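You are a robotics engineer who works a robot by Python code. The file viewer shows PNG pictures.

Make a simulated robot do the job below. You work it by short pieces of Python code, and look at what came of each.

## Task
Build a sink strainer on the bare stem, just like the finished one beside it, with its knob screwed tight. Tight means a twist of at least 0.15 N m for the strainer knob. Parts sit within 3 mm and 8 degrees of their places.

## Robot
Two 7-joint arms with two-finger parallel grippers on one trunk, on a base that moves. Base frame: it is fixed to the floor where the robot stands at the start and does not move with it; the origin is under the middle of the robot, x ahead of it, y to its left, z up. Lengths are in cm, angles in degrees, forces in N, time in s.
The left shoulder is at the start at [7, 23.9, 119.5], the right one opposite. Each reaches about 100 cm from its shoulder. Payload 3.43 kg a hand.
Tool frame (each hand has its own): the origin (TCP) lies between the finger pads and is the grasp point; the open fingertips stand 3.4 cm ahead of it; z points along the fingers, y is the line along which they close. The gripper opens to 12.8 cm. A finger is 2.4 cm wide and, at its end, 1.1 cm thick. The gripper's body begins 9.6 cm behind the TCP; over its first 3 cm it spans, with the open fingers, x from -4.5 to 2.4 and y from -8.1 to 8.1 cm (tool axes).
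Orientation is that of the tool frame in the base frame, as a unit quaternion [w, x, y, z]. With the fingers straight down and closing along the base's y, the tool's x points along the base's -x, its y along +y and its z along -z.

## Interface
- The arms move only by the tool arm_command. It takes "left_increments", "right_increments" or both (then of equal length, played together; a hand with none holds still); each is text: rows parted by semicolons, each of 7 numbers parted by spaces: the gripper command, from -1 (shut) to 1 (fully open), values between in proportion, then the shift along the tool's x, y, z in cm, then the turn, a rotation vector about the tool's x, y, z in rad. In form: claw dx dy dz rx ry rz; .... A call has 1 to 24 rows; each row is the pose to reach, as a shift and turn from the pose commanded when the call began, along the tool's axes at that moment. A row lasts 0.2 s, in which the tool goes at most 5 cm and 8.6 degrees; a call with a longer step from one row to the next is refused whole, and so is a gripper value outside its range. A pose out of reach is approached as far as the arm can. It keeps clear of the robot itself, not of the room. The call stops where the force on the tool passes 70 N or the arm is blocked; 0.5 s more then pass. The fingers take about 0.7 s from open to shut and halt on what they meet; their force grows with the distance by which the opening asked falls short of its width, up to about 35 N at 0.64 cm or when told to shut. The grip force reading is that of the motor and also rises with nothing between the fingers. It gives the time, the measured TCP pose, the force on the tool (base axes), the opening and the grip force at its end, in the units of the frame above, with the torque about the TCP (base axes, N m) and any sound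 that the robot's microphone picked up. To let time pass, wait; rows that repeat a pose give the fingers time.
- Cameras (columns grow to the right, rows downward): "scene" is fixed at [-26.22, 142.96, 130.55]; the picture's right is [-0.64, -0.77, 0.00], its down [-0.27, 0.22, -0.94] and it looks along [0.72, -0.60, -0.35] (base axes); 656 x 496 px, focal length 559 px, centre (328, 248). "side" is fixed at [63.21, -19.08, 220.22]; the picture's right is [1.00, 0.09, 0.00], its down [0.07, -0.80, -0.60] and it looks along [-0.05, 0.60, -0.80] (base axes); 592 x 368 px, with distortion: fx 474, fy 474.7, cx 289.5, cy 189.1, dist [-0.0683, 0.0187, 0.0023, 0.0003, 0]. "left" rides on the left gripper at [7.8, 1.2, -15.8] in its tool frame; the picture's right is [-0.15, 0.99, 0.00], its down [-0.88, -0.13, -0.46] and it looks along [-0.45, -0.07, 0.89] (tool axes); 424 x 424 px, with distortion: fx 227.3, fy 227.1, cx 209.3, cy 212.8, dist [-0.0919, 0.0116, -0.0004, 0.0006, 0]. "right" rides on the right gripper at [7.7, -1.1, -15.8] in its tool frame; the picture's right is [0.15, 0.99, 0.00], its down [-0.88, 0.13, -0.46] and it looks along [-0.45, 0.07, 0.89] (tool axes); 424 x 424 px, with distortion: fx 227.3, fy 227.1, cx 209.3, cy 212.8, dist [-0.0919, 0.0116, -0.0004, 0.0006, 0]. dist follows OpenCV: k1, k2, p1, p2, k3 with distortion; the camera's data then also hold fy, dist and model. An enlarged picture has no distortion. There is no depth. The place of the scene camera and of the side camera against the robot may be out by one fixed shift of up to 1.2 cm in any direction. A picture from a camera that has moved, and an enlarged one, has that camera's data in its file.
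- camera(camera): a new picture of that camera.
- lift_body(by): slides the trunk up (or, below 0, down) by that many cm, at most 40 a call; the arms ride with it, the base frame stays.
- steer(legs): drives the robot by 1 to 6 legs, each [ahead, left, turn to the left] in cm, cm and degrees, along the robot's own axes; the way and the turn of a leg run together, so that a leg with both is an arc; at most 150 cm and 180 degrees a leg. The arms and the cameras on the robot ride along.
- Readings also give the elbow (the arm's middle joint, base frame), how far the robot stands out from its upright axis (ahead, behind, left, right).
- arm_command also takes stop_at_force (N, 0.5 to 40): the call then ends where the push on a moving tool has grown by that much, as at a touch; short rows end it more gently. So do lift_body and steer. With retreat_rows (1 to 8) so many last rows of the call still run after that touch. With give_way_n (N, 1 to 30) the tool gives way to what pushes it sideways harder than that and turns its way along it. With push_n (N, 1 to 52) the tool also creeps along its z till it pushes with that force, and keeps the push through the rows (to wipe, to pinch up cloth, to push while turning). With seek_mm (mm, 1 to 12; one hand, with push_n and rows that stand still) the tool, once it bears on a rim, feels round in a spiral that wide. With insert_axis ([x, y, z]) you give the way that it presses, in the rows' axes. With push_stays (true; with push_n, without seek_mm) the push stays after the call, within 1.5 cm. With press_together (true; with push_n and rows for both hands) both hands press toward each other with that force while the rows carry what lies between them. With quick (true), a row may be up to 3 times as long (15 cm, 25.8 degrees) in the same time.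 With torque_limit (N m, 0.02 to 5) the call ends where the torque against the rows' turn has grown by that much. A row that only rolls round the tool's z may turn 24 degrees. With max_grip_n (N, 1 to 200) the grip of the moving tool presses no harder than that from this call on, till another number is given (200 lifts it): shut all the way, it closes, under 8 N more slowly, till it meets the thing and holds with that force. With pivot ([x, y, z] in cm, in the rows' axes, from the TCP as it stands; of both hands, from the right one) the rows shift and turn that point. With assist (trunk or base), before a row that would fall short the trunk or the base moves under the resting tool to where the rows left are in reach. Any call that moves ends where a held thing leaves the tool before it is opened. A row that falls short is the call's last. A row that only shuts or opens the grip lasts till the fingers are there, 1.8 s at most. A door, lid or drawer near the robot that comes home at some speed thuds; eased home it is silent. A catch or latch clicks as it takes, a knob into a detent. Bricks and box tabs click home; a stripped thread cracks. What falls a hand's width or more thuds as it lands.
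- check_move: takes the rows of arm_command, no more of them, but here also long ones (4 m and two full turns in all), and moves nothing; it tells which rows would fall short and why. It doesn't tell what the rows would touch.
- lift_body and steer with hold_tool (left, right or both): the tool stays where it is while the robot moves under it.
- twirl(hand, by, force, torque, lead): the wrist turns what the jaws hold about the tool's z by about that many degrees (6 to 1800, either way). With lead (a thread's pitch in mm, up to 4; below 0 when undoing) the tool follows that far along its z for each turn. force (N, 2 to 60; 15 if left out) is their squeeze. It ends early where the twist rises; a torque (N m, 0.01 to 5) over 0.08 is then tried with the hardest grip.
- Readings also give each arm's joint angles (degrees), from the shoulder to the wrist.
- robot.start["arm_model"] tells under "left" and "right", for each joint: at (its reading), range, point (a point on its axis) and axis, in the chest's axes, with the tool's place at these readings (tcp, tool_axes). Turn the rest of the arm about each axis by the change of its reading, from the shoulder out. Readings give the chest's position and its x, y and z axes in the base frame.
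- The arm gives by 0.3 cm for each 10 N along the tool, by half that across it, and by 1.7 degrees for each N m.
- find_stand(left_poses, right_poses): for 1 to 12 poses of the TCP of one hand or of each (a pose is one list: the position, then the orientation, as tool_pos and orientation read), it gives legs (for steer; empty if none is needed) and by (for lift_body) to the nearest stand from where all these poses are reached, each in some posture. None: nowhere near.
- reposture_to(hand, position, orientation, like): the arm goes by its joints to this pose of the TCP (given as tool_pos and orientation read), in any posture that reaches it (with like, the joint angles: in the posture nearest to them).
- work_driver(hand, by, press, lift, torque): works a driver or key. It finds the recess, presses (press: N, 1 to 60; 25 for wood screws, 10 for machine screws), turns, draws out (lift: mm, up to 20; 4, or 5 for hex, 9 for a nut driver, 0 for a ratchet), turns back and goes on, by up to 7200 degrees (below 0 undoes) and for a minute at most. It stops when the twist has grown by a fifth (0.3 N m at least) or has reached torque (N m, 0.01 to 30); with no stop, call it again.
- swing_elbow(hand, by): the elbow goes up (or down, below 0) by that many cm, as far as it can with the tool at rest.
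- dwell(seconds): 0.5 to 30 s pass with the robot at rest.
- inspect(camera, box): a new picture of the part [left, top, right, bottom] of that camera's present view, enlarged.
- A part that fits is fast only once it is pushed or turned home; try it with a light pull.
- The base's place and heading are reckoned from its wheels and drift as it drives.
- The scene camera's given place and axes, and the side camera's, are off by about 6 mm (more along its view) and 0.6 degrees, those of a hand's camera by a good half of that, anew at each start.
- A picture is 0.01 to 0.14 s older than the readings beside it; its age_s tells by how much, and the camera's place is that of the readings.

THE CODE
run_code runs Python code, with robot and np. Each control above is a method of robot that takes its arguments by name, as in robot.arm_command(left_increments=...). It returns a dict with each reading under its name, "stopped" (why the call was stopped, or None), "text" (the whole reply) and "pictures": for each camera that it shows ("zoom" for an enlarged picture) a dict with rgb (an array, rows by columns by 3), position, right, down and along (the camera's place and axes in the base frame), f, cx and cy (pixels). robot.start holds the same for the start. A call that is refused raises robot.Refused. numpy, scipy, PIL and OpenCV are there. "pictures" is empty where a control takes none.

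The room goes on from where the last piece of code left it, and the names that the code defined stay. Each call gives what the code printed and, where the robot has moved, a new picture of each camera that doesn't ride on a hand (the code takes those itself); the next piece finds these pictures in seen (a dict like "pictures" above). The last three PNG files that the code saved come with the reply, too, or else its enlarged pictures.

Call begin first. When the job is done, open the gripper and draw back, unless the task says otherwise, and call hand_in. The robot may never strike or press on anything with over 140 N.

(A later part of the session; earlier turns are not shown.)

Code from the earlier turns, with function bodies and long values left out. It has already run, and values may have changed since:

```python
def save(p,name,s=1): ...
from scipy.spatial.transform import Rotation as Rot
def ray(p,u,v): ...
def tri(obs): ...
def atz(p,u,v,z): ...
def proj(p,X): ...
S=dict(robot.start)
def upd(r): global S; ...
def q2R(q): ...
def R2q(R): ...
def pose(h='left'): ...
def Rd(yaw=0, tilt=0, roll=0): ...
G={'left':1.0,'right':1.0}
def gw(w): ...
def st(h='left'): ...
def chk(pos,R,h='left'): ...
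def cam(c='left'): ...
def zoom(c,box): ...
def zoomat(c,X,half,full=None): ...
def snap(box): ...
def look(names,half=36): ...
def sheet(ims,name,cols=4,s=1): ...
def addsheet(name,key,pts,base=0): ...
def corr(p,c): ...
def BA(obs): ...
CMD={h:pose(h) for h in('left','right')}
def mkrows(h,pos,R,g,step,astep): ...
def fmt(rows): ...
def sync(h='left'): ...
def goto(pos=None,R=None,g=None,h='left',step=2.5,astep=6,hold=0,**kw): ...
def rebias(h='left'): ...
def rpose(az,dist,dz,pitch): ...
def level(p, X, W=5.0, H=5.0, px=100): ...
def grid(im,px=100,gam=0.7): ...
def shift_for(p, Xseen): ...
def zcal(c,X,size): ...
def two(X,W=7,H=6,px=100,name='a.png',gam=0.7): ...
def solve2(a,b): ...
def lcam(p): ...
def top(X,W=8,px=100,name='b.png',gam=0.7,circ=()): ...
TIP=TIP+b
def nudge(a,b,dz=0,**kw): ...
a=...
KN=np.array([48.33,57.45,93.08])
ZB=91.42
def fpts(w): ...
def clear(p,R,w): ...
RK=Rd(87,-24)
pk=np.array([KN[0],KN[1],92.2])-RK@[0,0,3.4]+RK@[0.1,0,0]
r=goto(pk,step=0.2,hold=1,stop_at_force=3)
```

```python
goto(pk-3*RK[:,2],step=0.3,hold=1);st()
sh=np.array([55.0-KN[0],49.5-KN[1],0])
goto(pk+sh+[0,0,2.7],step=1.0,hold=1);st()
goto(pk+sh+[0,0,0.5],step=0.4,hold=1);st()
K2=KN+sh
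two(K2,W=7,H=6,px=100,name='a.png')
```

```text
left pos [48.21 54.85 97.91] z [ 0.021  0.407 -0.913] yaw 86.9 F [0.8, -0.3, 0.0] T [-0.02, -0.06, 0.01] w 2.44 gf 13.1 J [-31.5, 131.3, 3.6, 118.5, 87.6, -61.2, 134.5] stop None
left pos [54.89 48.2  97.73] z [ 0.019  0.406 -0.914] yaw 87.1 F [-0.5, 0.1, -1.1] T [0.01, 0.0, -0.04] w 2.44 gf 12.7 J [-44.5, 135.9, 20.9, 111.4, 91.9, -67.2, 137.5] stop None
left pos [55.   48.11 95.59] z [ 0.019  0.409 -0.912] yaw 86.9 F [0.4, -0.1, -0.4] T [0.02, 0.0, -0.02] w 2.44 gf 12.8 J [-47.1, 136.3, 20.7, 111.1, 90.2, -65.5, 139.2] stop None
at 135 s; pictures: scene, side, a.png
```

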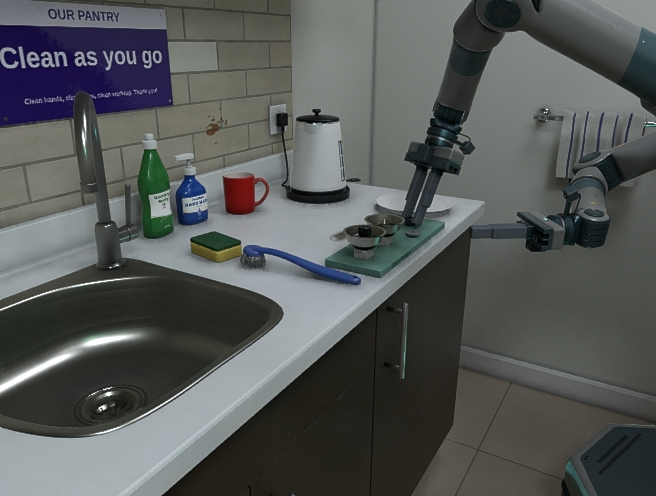

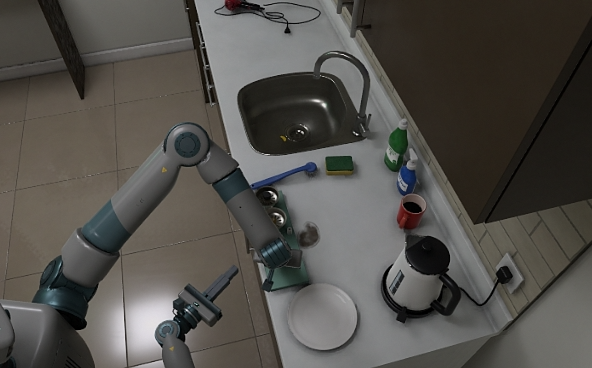

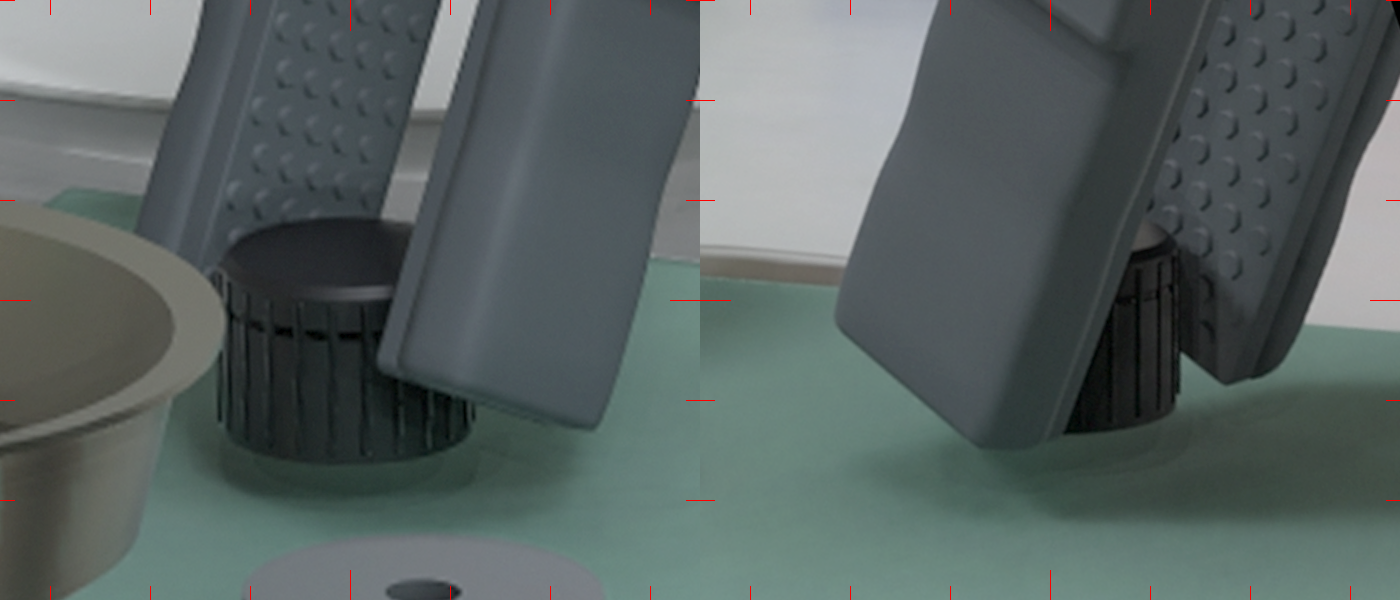

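```python
goto(CMD['left'][0]-[0,0,0.35],step=0.06,hold=1,stop_at_force=3);st()
goto(g=gw(3.6),hold=3);st()
goto(CMD['left'][0]-3.5*RK[:,2],step=0.6)
goto([K2[0],K2[1],99.5],Rd(95),step=1.0,astep=5)
goto([K2[0],K2[1],97.5],step=0.6,hold=2);st()
two(K2+[0,0,0.5],W=7,H=6,px=100,name='a.png');top(K2,W=7,px=100,circ=(1.28,))
```

```text
left pos [54.94 48.01 95.27] z [ 0.019  0.406 -0.914] yaw 87.1 F [-0.4, 0.3, 0.7] T [0.02, 0.03, 0.01] w 2.44 gf 12.8 J [-47.5, 136.3, 20.7, 111.2, 89.8, -65.2, 139.6] stop None
left pos [54.98 48.04 95.23] z [ 0.018  0.408 -0.913] yaw 86.9 F [0.3, -0.4, -0.1] T [0.01, 0.0, 0.02] w 3.61 gf 0.0 J [-47.6, 136.3, 20.7, 111.0, 89.9, -65.1, 139.5] stop None
left pos [54.92 49.59 97.43] z [-0.004  0.001 -1.   ] yaw 94.9 F [0.1, 0.0, 0.4] T [0.0, 0.01, 0.01] w 3.61 gf 0.0 J [-44.7, 120.2, 28.3, 101.7, 107.7, -67.1, 121.3] stop None
at 142 s; pictures: scene, side, a.png, b.png
```

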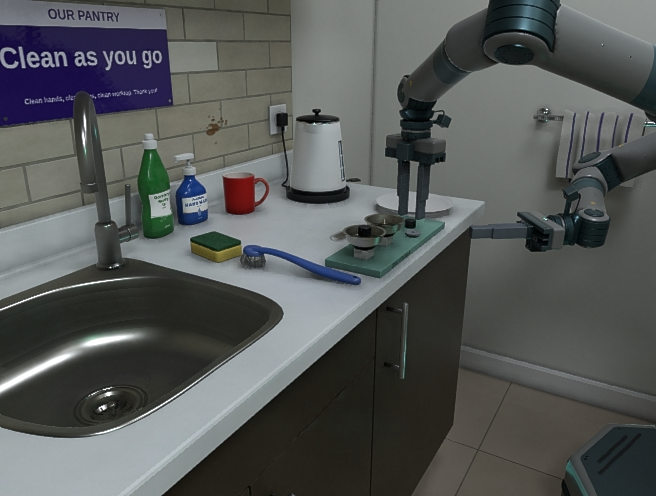

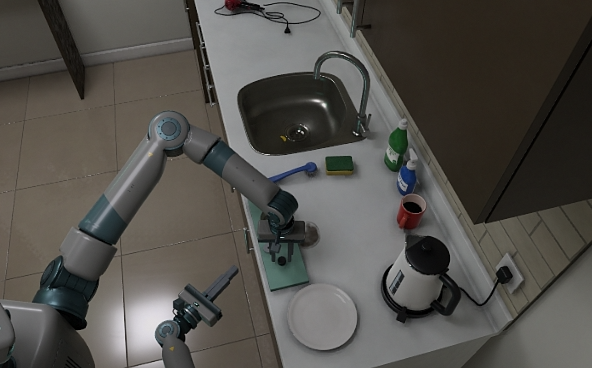

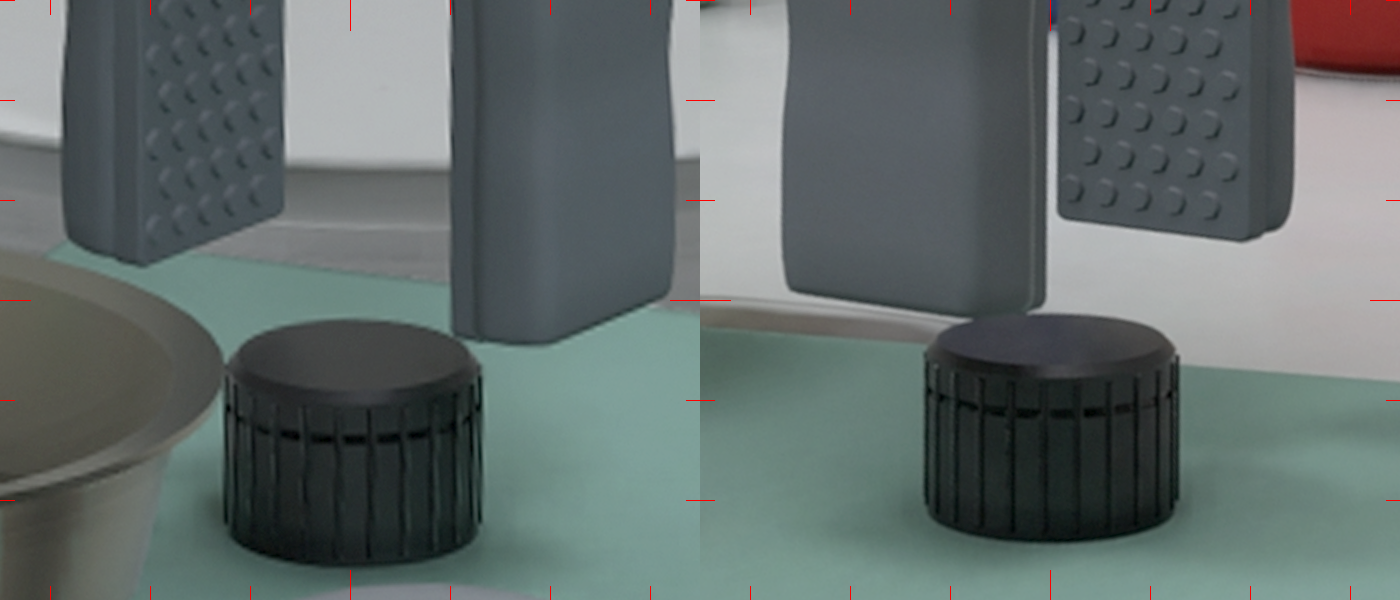

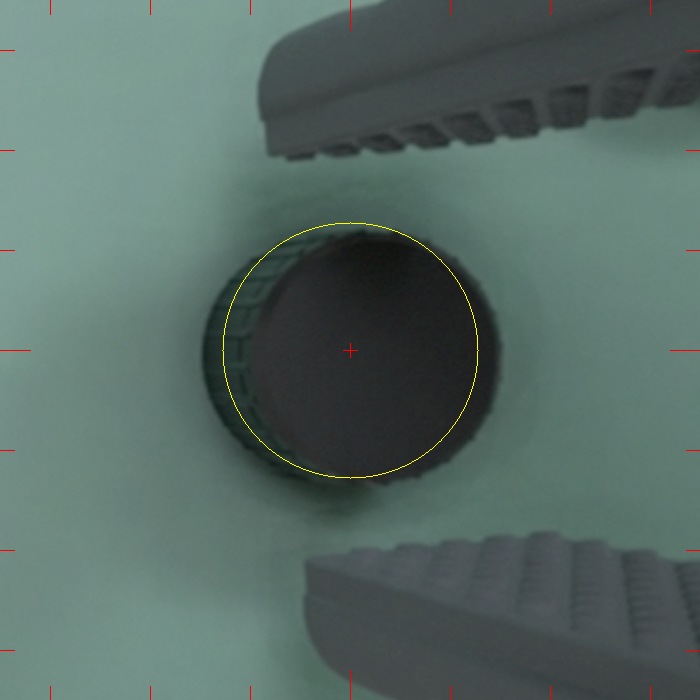

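```python
nudge(-0.14,0.0,0,hold=0)
goto([*CMD['left'][0][:2],95.35],step=0.3,hold=1,stop_at_force=4);st()
two(K2,W=7,H=5,px=100,name='c.png')
goto(g=gw(3.0),hold=2)
goto(g=-1,hold=4,max_grip_n=15);st()
goto([*CMD['left'][0][:2],97],step=0.5)
goto([*CMD['left'][0][:2],102.5],step=1.5)
goto([51.11,61.97,102.5],Rd(95),step=1.5)
goto([51.11,61.97,101.1],step=0.5,hold=2);st()
two(TIP+[0,0,0.7],W=6,H=5,px=120,name='a.png',gam=0.6);top(TIP+[0,0,2.3],W=6,px=120,circ=(1.28,))
```

```text
left pos [55.16 49.72 95.18] z [-0.004  0.001 -1.   ] yaw 94.9 F [-0.5, -0.3, 0.9] T [0.05, 0.01, 0.01] w 3.61 gf 0.1 J [-47.4, 120.5, 28.0, 101.1, 106.9, -64.4, 121.3] stop None
left pos [55.23 49.55 95.31] z [-0.003  0.006 -1.   ] yaw 94.9 F [0.0, -0.9, 0.1] T [-0.05, -0.02, -0.02] w 2.38 gf 12.9 J [-47.3, 120.6, 27.9, 101.3, 106.6, -64.3, 121.7] stop None
left pos [ 51.04  61.92 101.14] z [-0.003  0.006 -1.   ] yaw 94.9 F [-0.3, 0.0, 0.3] T [0.01, -0.05, 0.0] w 2.38 gf 13.2 J [-32.9, 107.9, 24.9, 92.9, 104.2, -80.2, 105.3] stop None
at 153 s; pictures: scene, side, c.png, a.png, b.png
```

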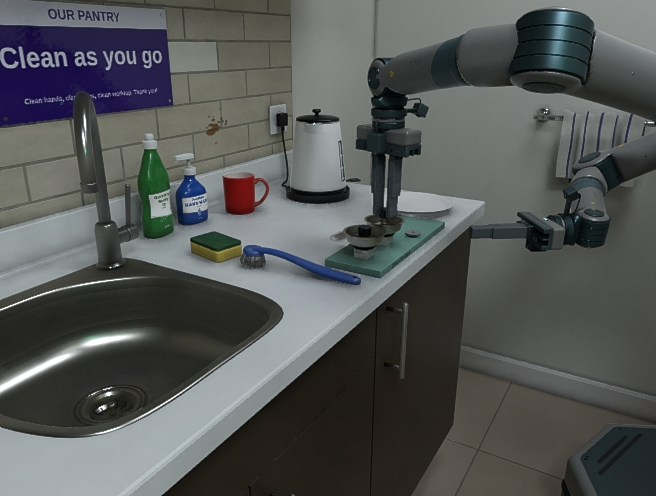

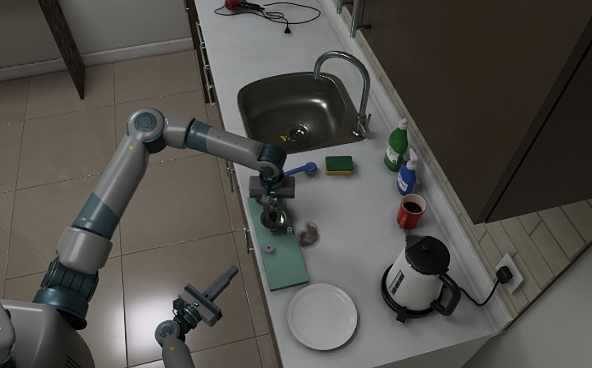

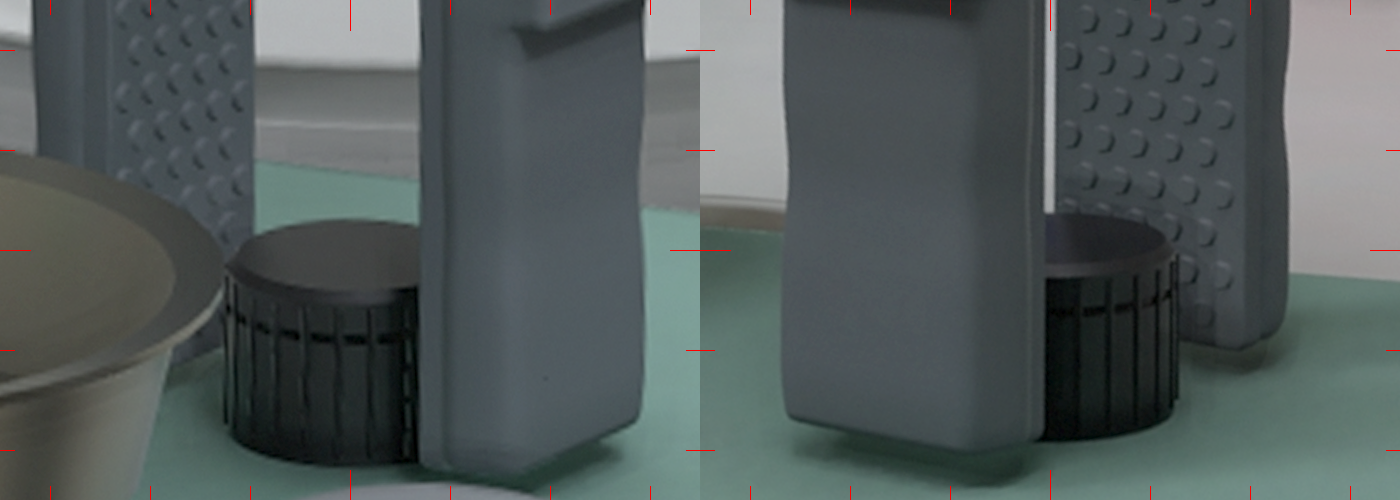

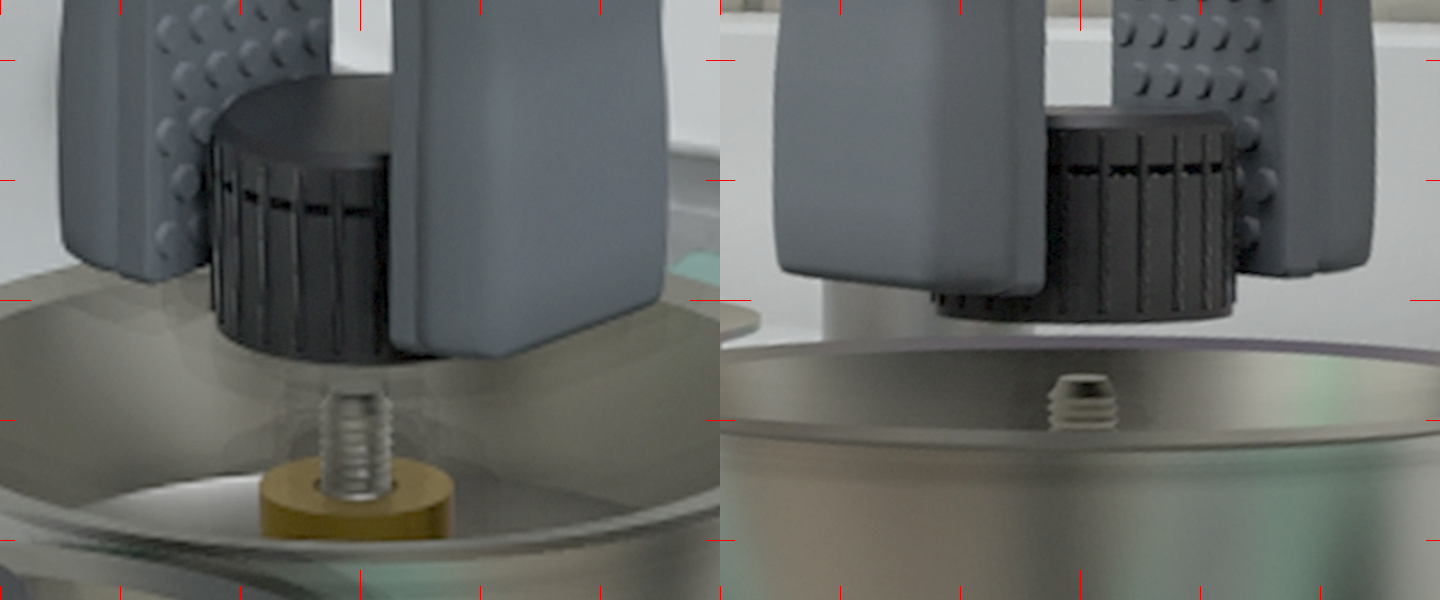

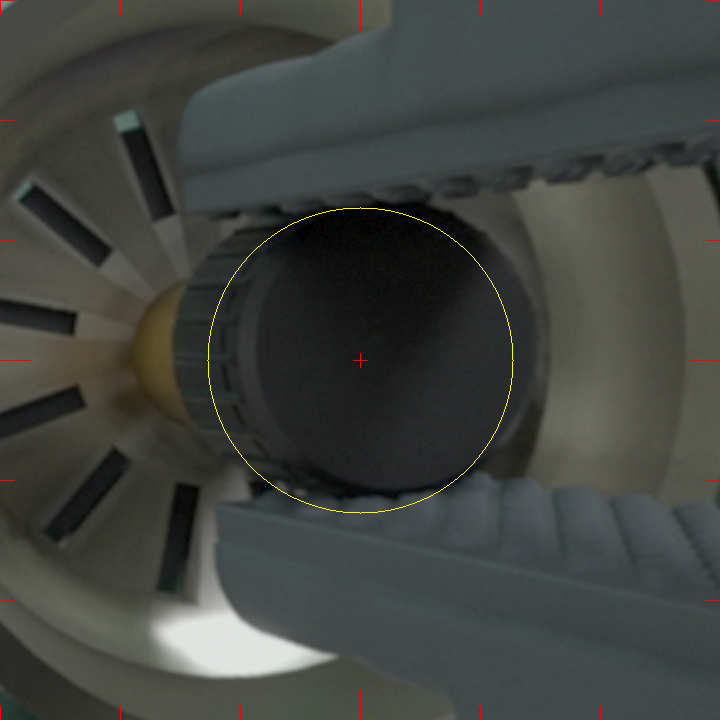

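```python
nudge(-0.04,-0.01,-0.35,step=0.15,hold=2);st()
two(TIP+[0,0,0.4],W=5,H=4,px=140,name='c.png',gam=0.6)
pc=CMD['left'][0].copy();Rc0=CMD['left'][1].copy();print(pc)
r=goto(pc-[0,0,0.8],step=0.04,stop_at_force=2.5);st();print(r['text'])
two(TIP+[0,0,0.4],W=5,H=4,px=140,name='a.png',gam=0.6)
```

```text
left pos [ 51.08  62.01 100.75] z [-0.003  0.006 -1.   ] yaw 94.9 F [0.4, 1.3, -0.5] T [0.02, 0.01, -0.03] w 2.38 gf 12.9 J [-33.3, 108.0, 24.8, 92.7, 104.2, -79.8, 105.2] stop None
[ 51.1255775   62.01132193 100.75      ]
left pos [ 51.21  62.05 100.17] z [-0.     0.003 -1.   ] yaw 94.9 F [-2.6, -0.7, 1.0] T [-0.03, 0.14, 0.01] w 2.38 gf 13.1 J [-34.2, 108.0, 24.7, 92.6, 104.3, -78.8, 105.0] stop None
time: 158.8
left_tool_pos: [51.21, 62.05, 100.17]
left_orientation: [-0.001, 0.736, -0.676, -0.001]
left_force: [-2.6, -0.7, 1.0]
left_torque: [-0.03, 0.14, 0.01]
left_grip_width: 2.38
left_gripper_force: 13.1
left_joint angles: [-34.2, 108.0, 24.7, 92.6, 104.3, -78.8, 105.0]
left_elbow: [17.2, 64.35, 130.08]
right_tool_pos: [39.74, 42.7, 92.89]
right_orientation: [-0.337, 0.621, 0.335, 0.623]
right_force: [-0.2, 0.8, -0.5]
right_torque: [0.03, 0.01, 0.02]
right_grip_width: 0.0
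right_gripper_force: 26.7
right_joint angles: [59.9, -18.3, -110.4, 94.9, -33.1, -63.6, -82.5]
right_elbow: [41.06, -7.44, 98.62]
left joints allow a turn about the tool's z of: [270.0, -70.0]
trunk travel left (down, up): [-67.5, 26.5]
robot x, y, heading: [-0.35, 0.31, 0.2]
stands out: [57.8, 29.9, 71.9, 31.1]
chest position: [0.2, 0.51, 119.38]
chest axes: [[1.0, 0.0001, -0.0028], [-0.0001, 1.0, -0.0031], [0.0028, 0.0031, 1.0]]
at 159 s; pictures: scene, side, c.png, a.png
```

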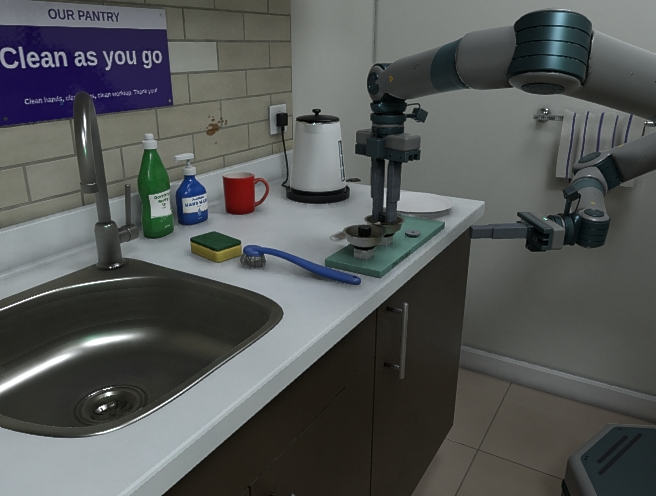

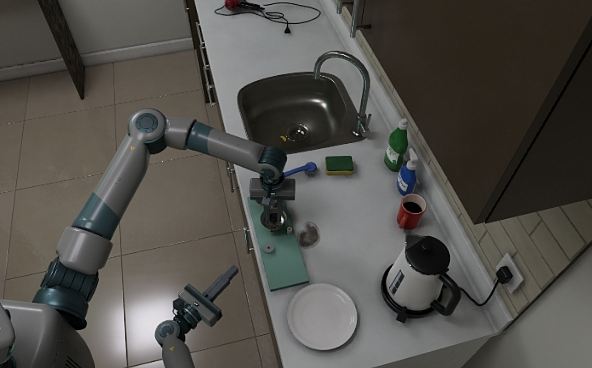

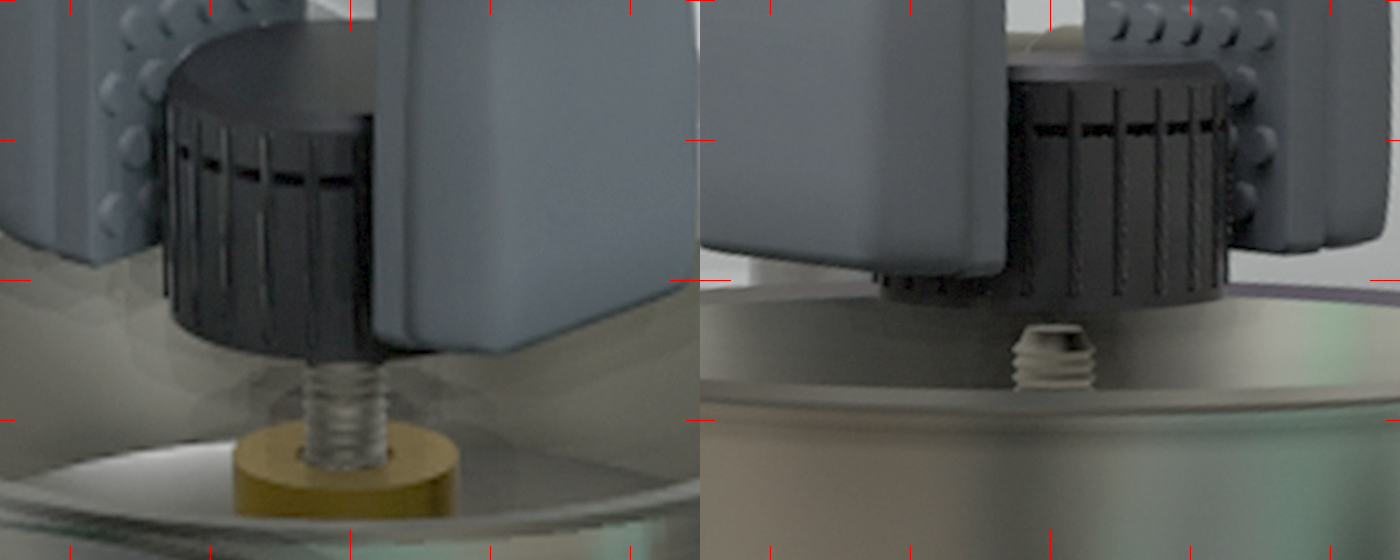

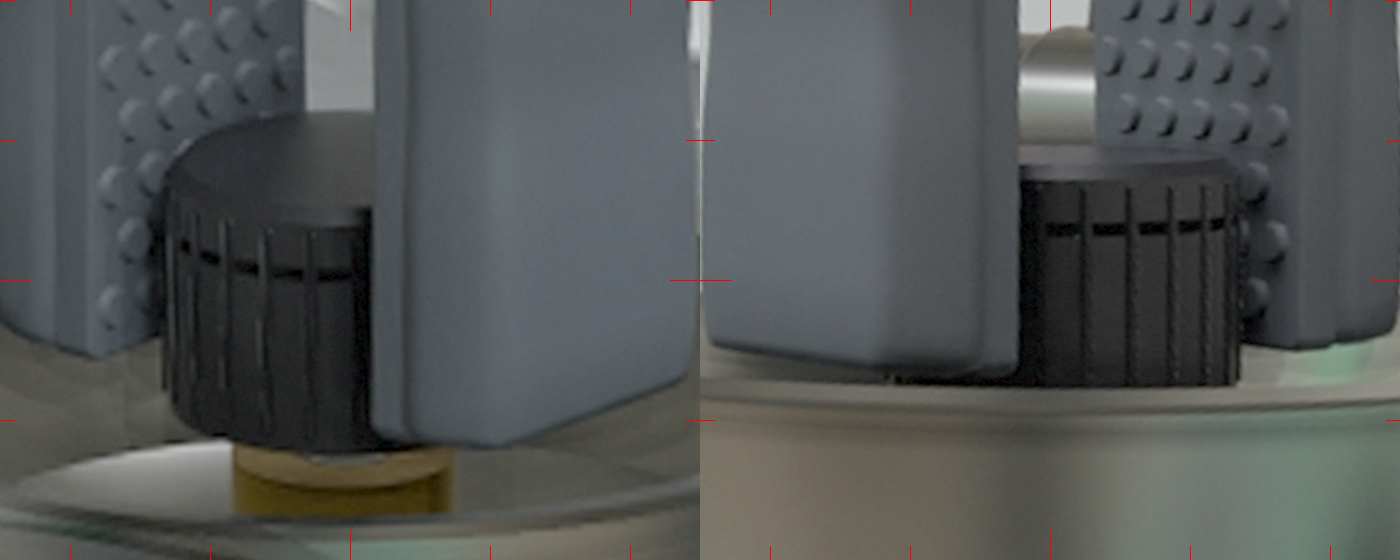

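```python
def fm(t=1.0):
    r=upd(robot.dwell(seconds=t));print('mean F',r['left_force'],'T',r['left_torque'],'pos',r['left_tool_pos'])
fm()
nudge(0.02,-0.08,0,hold=1);fm()
goto(CMD['left'][0]-[0,0,0.12],step=0.03,hold=1);fm()
two(TIP+[0,0,0.4],W=5,H=4,px=140,name='a.png',gam=0.6)
```

```text
mean F [-1.7, 0.1, 1.1] T [0.0, 0.13, 0.03] pos [51.21, 62.07, 100.17]
mean F [-0.8, 0.6, 1.9] T [0.07, 0.03, 0.02] pos [51.19, 62.04, 100.16]
mean F [0.8, 0.1, 4.3] T [0.07, -0.05, 0.01] pos [51.1, 62.01, 100.07]
at 163 s; pictures: scene, side, a.png
```

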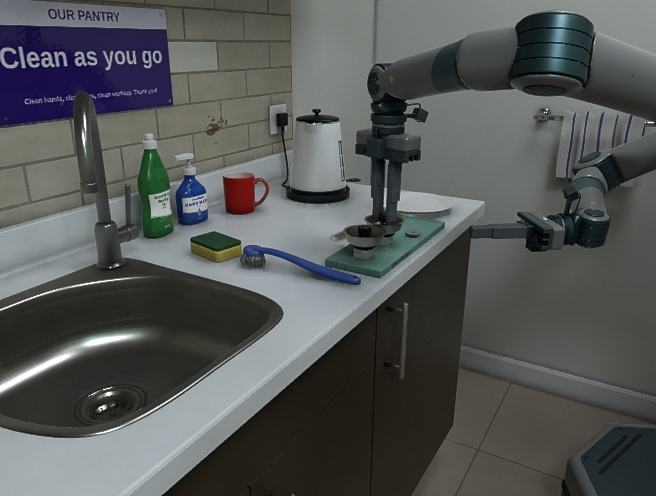

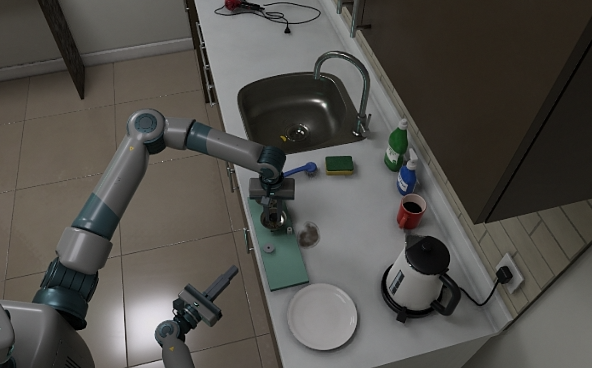

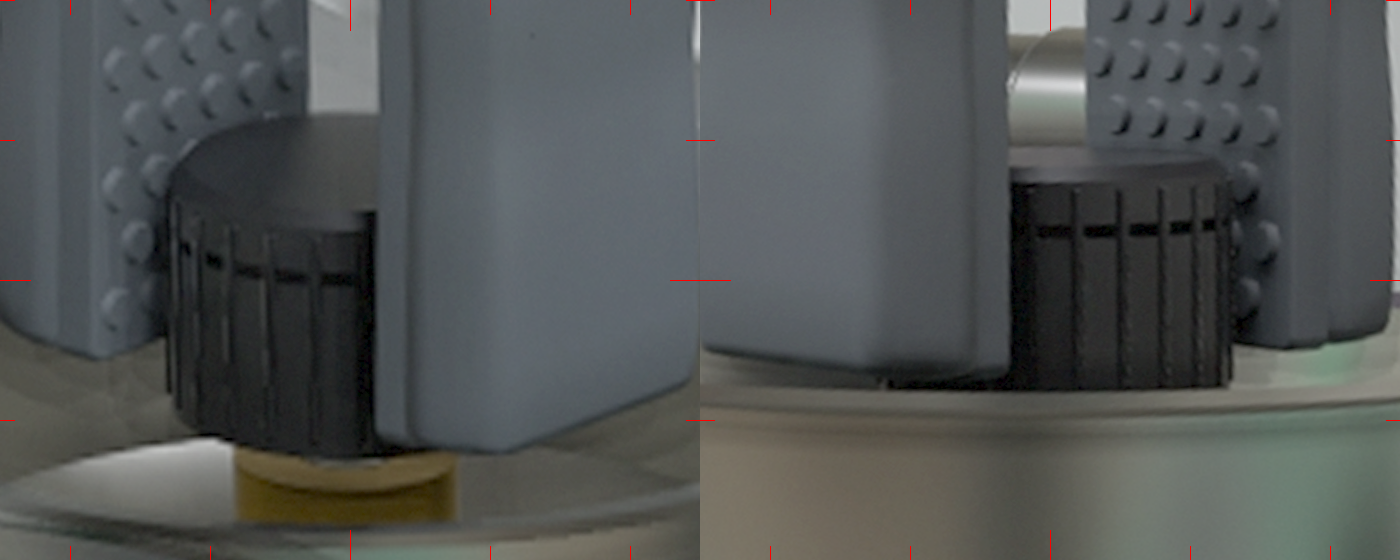

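```python
def turn(deg,lead=0.1,step=10,hold=0,**kw):
    n=int(np.ceil(abs(deg)/step));rows=[[G['left'],0,0,lead*deg/360*i/n,0,0,np.radians(deg*i/n)] for i in range(1,n+1)]
    rows+=[rows[-1]]*hold
    r=upd(robot.arm_command(left_increments=fmt(rows),**kw))
    if r['stopped']: print('STOPPED',r['stopped']);sync()
    else:
        p0,Rc=CMD['left'];e=np.array(rows[-1]);CMD['left']=(p0+Rc@e[1:4],Rc@Rot.from_rotvec(e[4:]).as_matrix())
    return r
for k in range(2):
    r=turn(90,step=8,torque_limit=0.12);st();fm()
    print([l for l in r['text'].split('\n') if 'sound' in l or 'hear' in l])
    if r['stopped']: break
two(TIP+[0,0,0.4],W=5,H=4,px=140,name='a.png',gam=0.6)
```

```text
left pos [ 51.12  61.98 100.05] z [ 0.006 -0.002 -1.   ] yaw 5.0 F [1.6, -1.5, 5.2] T [-0.04, -0.09, 0.02] w 2.38 gf 13.2 J [-37.6, 105.4, 30.6, 93.0, 101.7, -81.0, 15.9] stop None
mean F [0.7, -0.6, 4.8] T [-0.07, -0.01, 0.02] pos [51.15, 62.0, 100.05]
[]
left pos [ 51.06  61.85 100.  ] z [ 0.003  0.003 -1.   ] yaw -85.2 F [0.2, -2.0, 5.6] T [-0.05, 0.01, 0.02] w 2.38 gf 13.6 J [-40.0, 104.9, 34.0, 92.9, 100.8, -82.4, -73.9] stop None
mean F [-0.3, -1.3, 4.5] T [-0.08, 0.04, 0.01] pos [51.06, 61.87, 100.0]
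[]
at 171 s; pictures: scene, side, a.png
```

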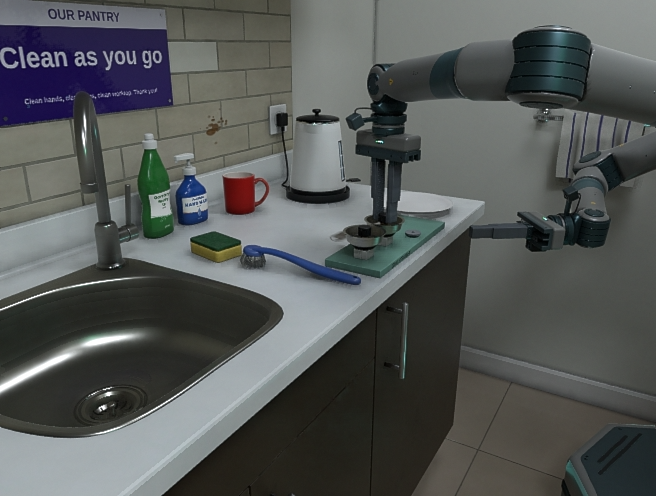

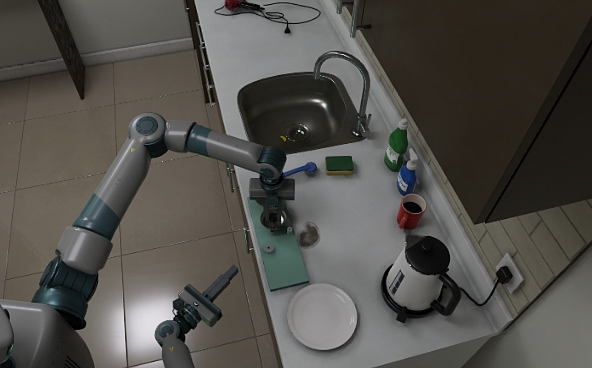

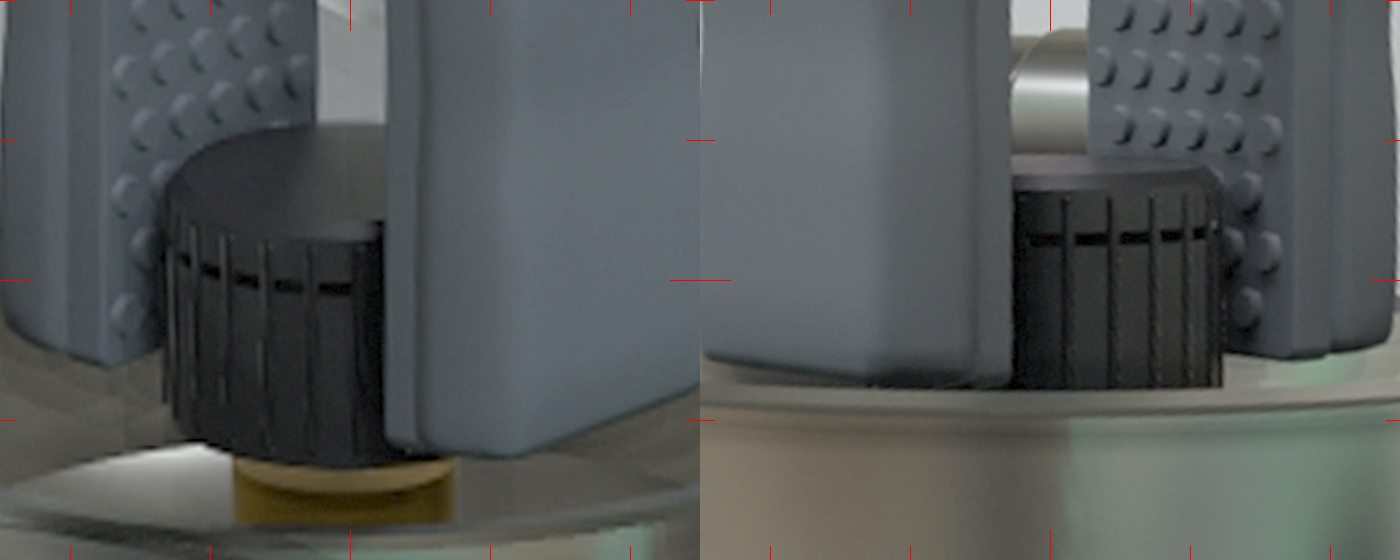

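```python
r=turn(60,step=8,torque_limit=0.12,max_grip_n=200);st()
r=upd(robot.twirl(hand='left',by=540,force=12,lead=1.0));print(r['text']);sync()
two(TIP+[0,0,0.2],W=6,H=4,px=120,name='a.png',gam=0.6)
```

```text
left pos [ 50.91  61.92 100.01] z [ 0.004 -0.001 -1.   ] yaw -144.8 F [-0.5, -1.7, 4.8] T [-0.09, 0.07, 0.01] w 2.38 gf 34.2 J [-41.1, 104.0, 36.0, 93.0, 100.1, -83.2, -133.7] stop None
time: 209.0
left_tool_pos: [51.09, 62.0, 99.95]
left_orientation: [0.0, 0.954, 0.3, 0.001]
left_force: [0.0, -0.1, -0.6]
left_mean force: [-0.09, 0.01, -0.15]
left_torque: [0.01, -0.02, -0.01]
left_grip_width: 3.81
left_gripper_force: 0.1
left_joint angles: [-34.5, 107.5, 25.1, 92.9, 103.8, -78.8, -134.9]
left_elbow: [17.58, 64.24, 129.42]
right_tool_pos: [39.75, 42.7, 92.88]
right_orientation: [-0.337, 0.622, 0.335, 0.623]
right_force: [-0.3, -0.1, 1.2]
right_mean force: [0.08, 0.0, -0.18]
right_torque: [0.04, 0.0, 0.02]
right_grip_width: 0.0
right_gripper_force: 27.2
right_joint angles: [59.8, -18.3, -110.5, 94.8, -33.3, -63.5, -82.4]
right_elbow: [40.74, -7.57, 98.59]
trunk travel left (down, up): [-67.5, 26.5]
robot x, y, heading: [-0.35, 0.31, 0.2]
stands out: [60.4, 29.9, 72.0, 31.1]
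chest position: [0.36, 0.42, 119.44]
chest axes: [[1.0, 0.0, -0.003], [0.0, 1.0, -0.0032], [0.003, 0.0032, 1.0]]
fingers rolled: 540.0
strokes: 4
at 209 s; pictures: scene, side, a.png
```

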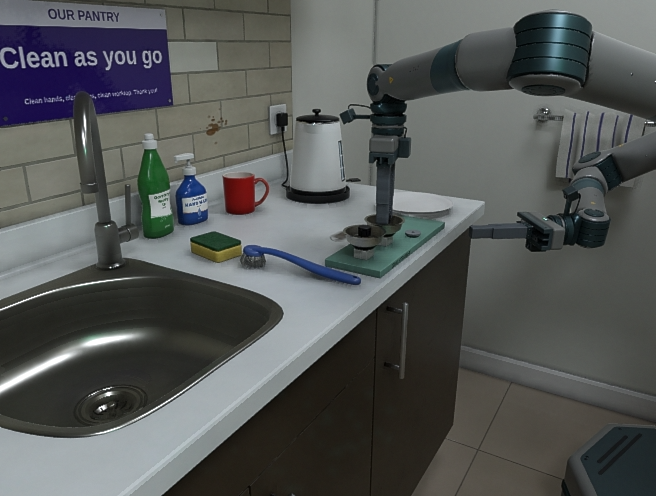

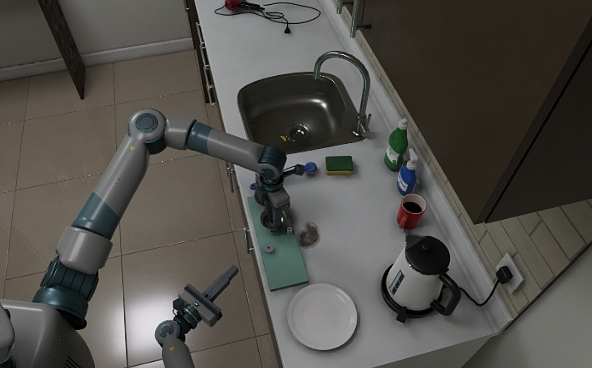

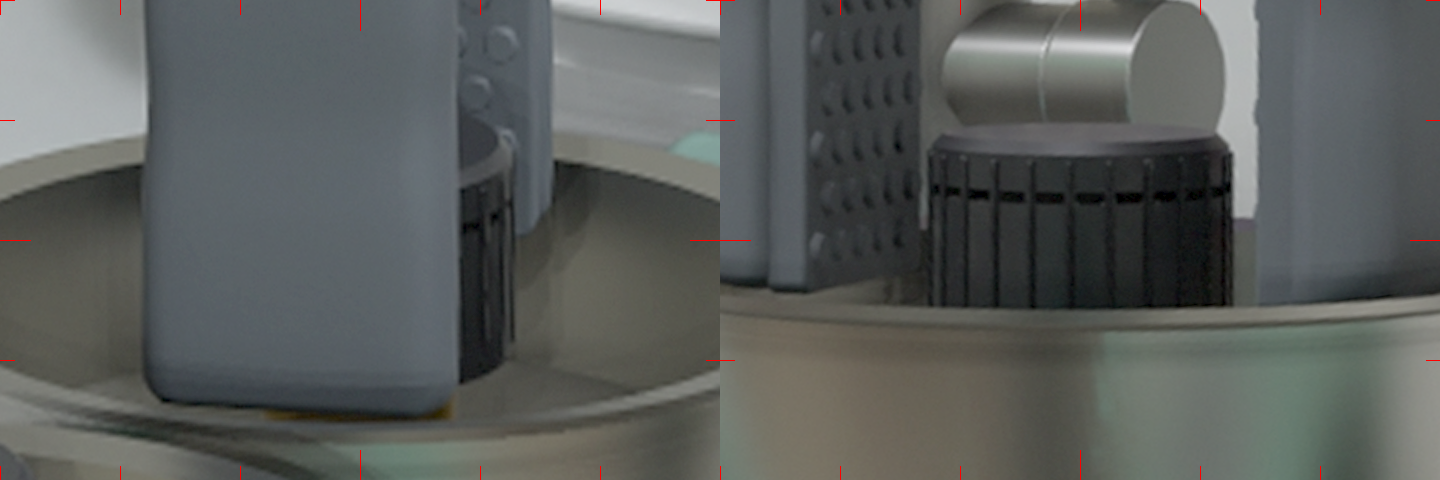

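```python
r=upd(robot.twirl(hand='left',by=1080,force=12,lead=1.0));print(r['text']);sync()
two(TIP+[0,0,0.2],W=6,H=4,px=120,name='a.png',gam=0.6)
```

```text
time: 280.7
left_tool_pos: [51.04, 62.16, 99.7]
left_orientation: [0.004, 0.633, 0.774, -0.001]
left_force: [-0.7, -0.3, 0.1]
left_mean force: [0.15, -0.14, -0.24]
left_torque: [0.03, 0.0, -0.01]
left_grip_width: 3.91
left_gripper_force: 0.1
left_joint angles: [-31.7, 109.5, 19.4, 92.7, 106.5, -75.6, -69.4]
left_elbow: [17.69, 63.79, 131.23]
right_tool_pos: [39.77, 42.7, 92.87]
right_orientation: [-0.336, 0.622, 0.335, 0.623]
right_force: [-0.1, -0.7, 0.2]
right_mean force: [-0.11, 0.04, 0.11]
right_torque: [0.0, -0.01, -0.01]
right_grip_width: 0.0
right_gripper_force: 26.8
right_joint angles: [59.8, -18.3, -110.5, 94.8, -33.3, -63.5, -82.4]
right_elbow: [40.74, -7.57, 98.59]
trunk travel left (down, up): [-67.5, 26.5]
robot x, y, heading: [-0.35, 0.31, 0.2]
stands out: [57.9, 29.9, 72.1, 31.1]
chest position: [0.37, 0.41, 119.44]
chest axes: [[1.0, 0.0, -0.0031], [0.0, 1.0, -0.0032], [0.0031, 0.0032, 1.0]]
fingers rolled: 833.0
strokes: 8
at 281 s; pictures: scene, side, a.png
```

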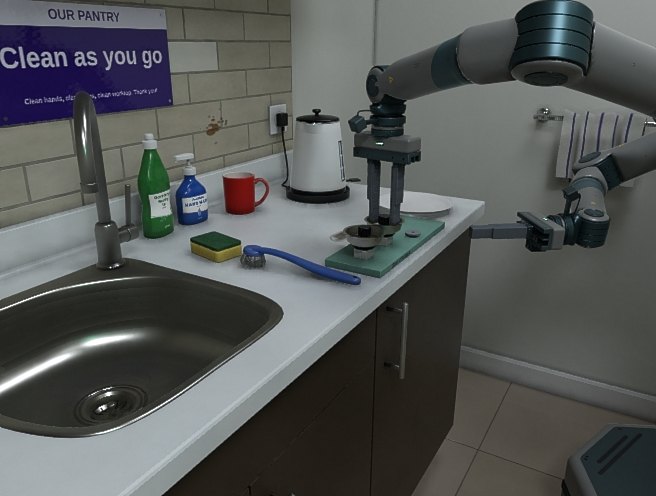

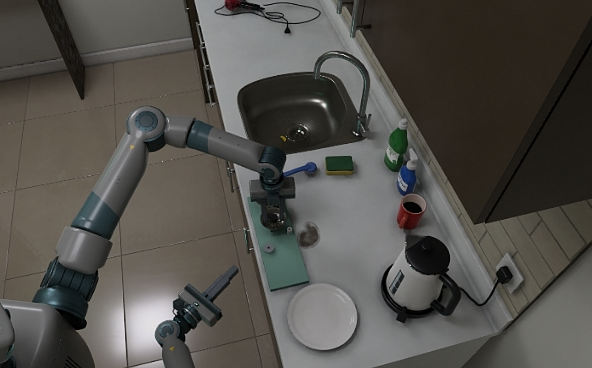

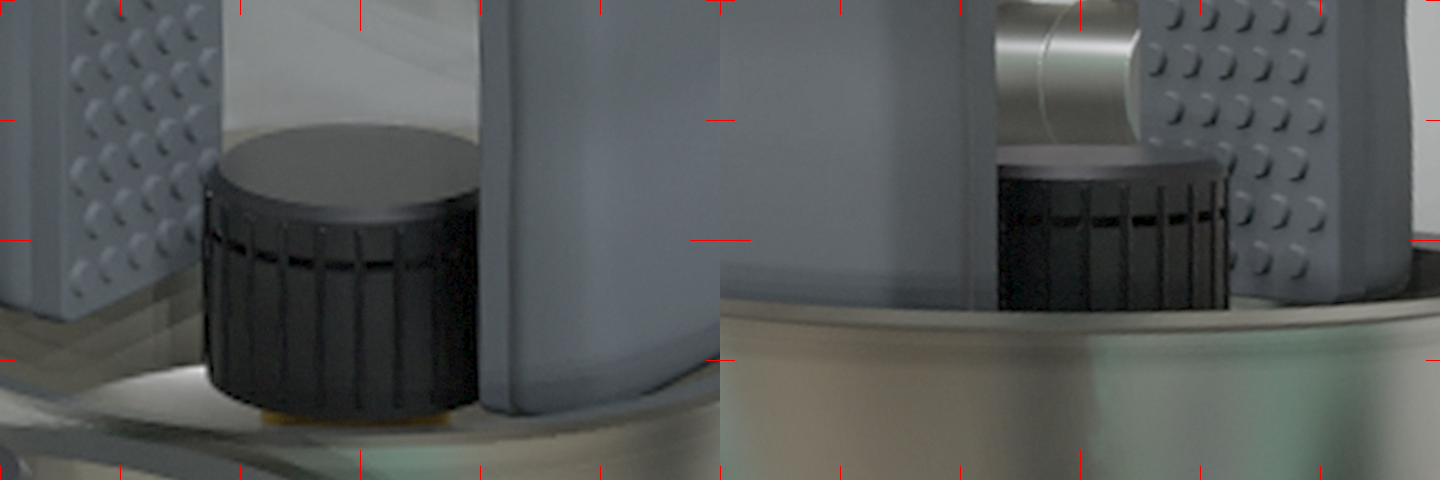

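```python
print(r['stopped'],[k for k in r.keys()])
G['left']=gw(3.9)
nudge(0.04,0.06,0,hold=1)
def tz(n=4):
    T=[];F=[]
    for i in range(n):
        r=upd(robot.dwell(seconds=0.5));T.append(r['left_torque']);F.append(r['left_force'])
    return np.mean(T,0).round(3),np.mean(F,0).round(1)
print('free',tz(6))
goto(g=gw(2.9),hold=2)
goto(g=-1,hold=4,max_grip_n=200);st();print('gripped',tz())
tot=0
for k in range(10):
    r=turn(3,step=1.5,hold=1,torque_limit=0.2);tot+=3
    T,F=tz(3);print(tot,T,F,S['left_grip_width'],S['left_joint angles'][6])
    if r['stopped'] or abs(T[2])>0.2: break
two(TIP+[0,0,0.2],W=6,H=4,px=120,name='a.png',gam=0.6)
```

```text
None ['stopped', 'text', 'time', 'left_tool_pos', 'left_orientation', 'left_force', 'left_mean force', 'left_torque', 'left_grip_width', 'left_gripper_force', 'left_joint angles', 'left_elbow', 'right_tool_pos', 'right_orientation', 'right_force', 'right_mean force', 'right_torque', 'right_grip_width', 'right_gripper_force', 'right_joint angles', 'right_elbow', 'trunk travel left (down, up)', 'robot x, y, heading', 'stands out', 'chest position', 'chest axes', 'fingers rolled', 'strokes', 'pictures']
free (array([-0.003,  0.002, -0.005]), array([ 0.1, -0. , -0.1]))
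left pos [51.08 62.07 99.66] z [ 0.004 -0.008 -1.   ] yaw -78.6 F [2.6, -0.6, 0.7] T [-0.04, -0.11, -0.04] w 2.4 gf 35.0 J [-31.5, 109.4, 19.3, 92.8, 106.4, -75.7, -69.3] stop None
gripped (array([-0.025, -0.118, -0.005]), array([ 1.6, -0.5, -0. ]))
3 [ 0.003 -0.087 -0.01 ] [ 1.4 -0.3  1. ] 2.4 -72.0
6 [-0.01  -0.123  0.   ] [ 1.5 -0.1 -0.4] 2.4 -75.1
9 [-0.027 -0.137  0.02 ] [ 2.1 -0.6 -0.1] 2.4 -77.7
12 [ 0.057 -0.04   0.09 ] [-0.6  0.3  0.1] 2.4 -81.2
15 [ 0.047 -0.023  0.113] [-0.9  0.4 -0.3] 2.4 -84.0
18 [-0.043  0.037  0.11 ] [-1.8 -1.3  0. ] 2.4 -87.2
21 [0.01  0.043 0.103] [0.5 0.5 0. ] 2.4 -89.8
24 [-0.037 -0.03   0.11 ] [ 2.   0.2 -0.3] 2.39 -92.8
27 [ 0.003 -0.033  0.1  ] [1.6 0.7 0.6] 2.39 -95.7
30 [0.02  0.007 0.123] [0.7 0.4 0.2] 2.36 -99.0
at 312 s; pictures: scene, side, a.png
```

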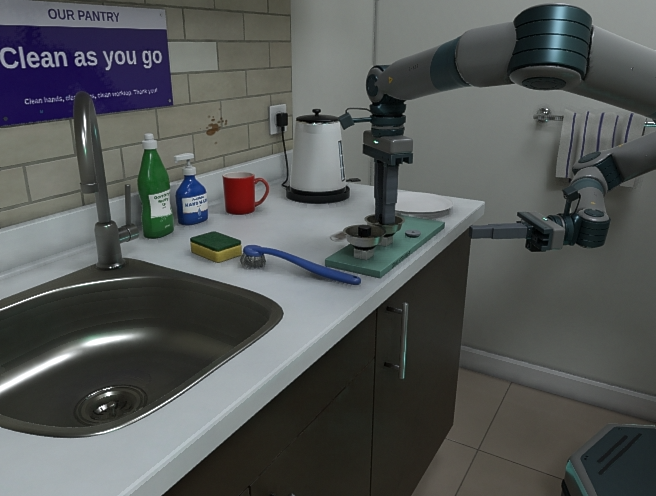

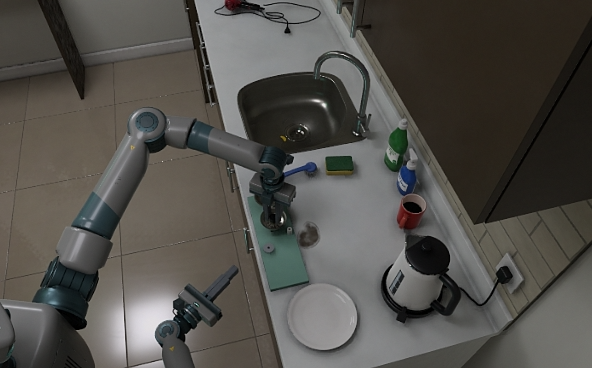

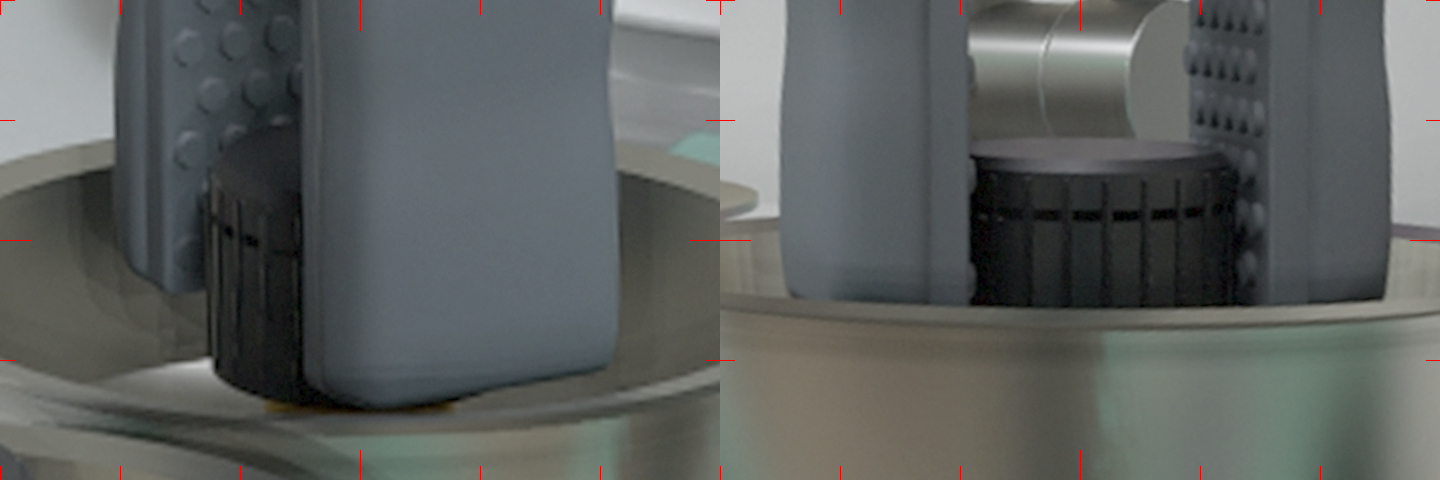

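```python
zz=zoom('scene',[320,190,460,290]);old=a['pictures']['zoom'] if isinstance(a,dict) else None
z_side=zoom('side',[245,180,325,295])
save(zz,'c.png')
top(TIP+[0,0,-2.1],W=7,px=100,name='b.png',gam=0.6)
for k in range(8):
    r=turn(4,step=1.5,hold=1,torque_limit=0.15);tot+=4
    T,F=tz(3);print(tot,T,F,S['left_grip_width'],S['left_joint angles'][6])
    if r['stopped'] or abs(T[2])>0.2: break
top(TIP+[0,0,-2.1],W=7,px=100,name='a.png',gam=0.6)
```

```text
34 [-0.063 -0.103  0.09 ] [-0.1 -1.  -0.3] 2.35 -102.9
38 [-0.083 -0.123  0.113] [ 0.6 -1.3  0.6] 2.35 -106.9
42 [-0.057 -0.063  0.1  ] [ 1.7 -0.5  0.1] 2.35 -110.5
STOPPED stopped in row 4 (left hand): the torque grew by the amount asked; the commanded pose is now the measured one
46 [0.007 0.043 0.1  ] [0.4 0.3 0.9] 2.35 -114.3
at 323 s; pictures: scene, side, c.png, b.png, a.png
```

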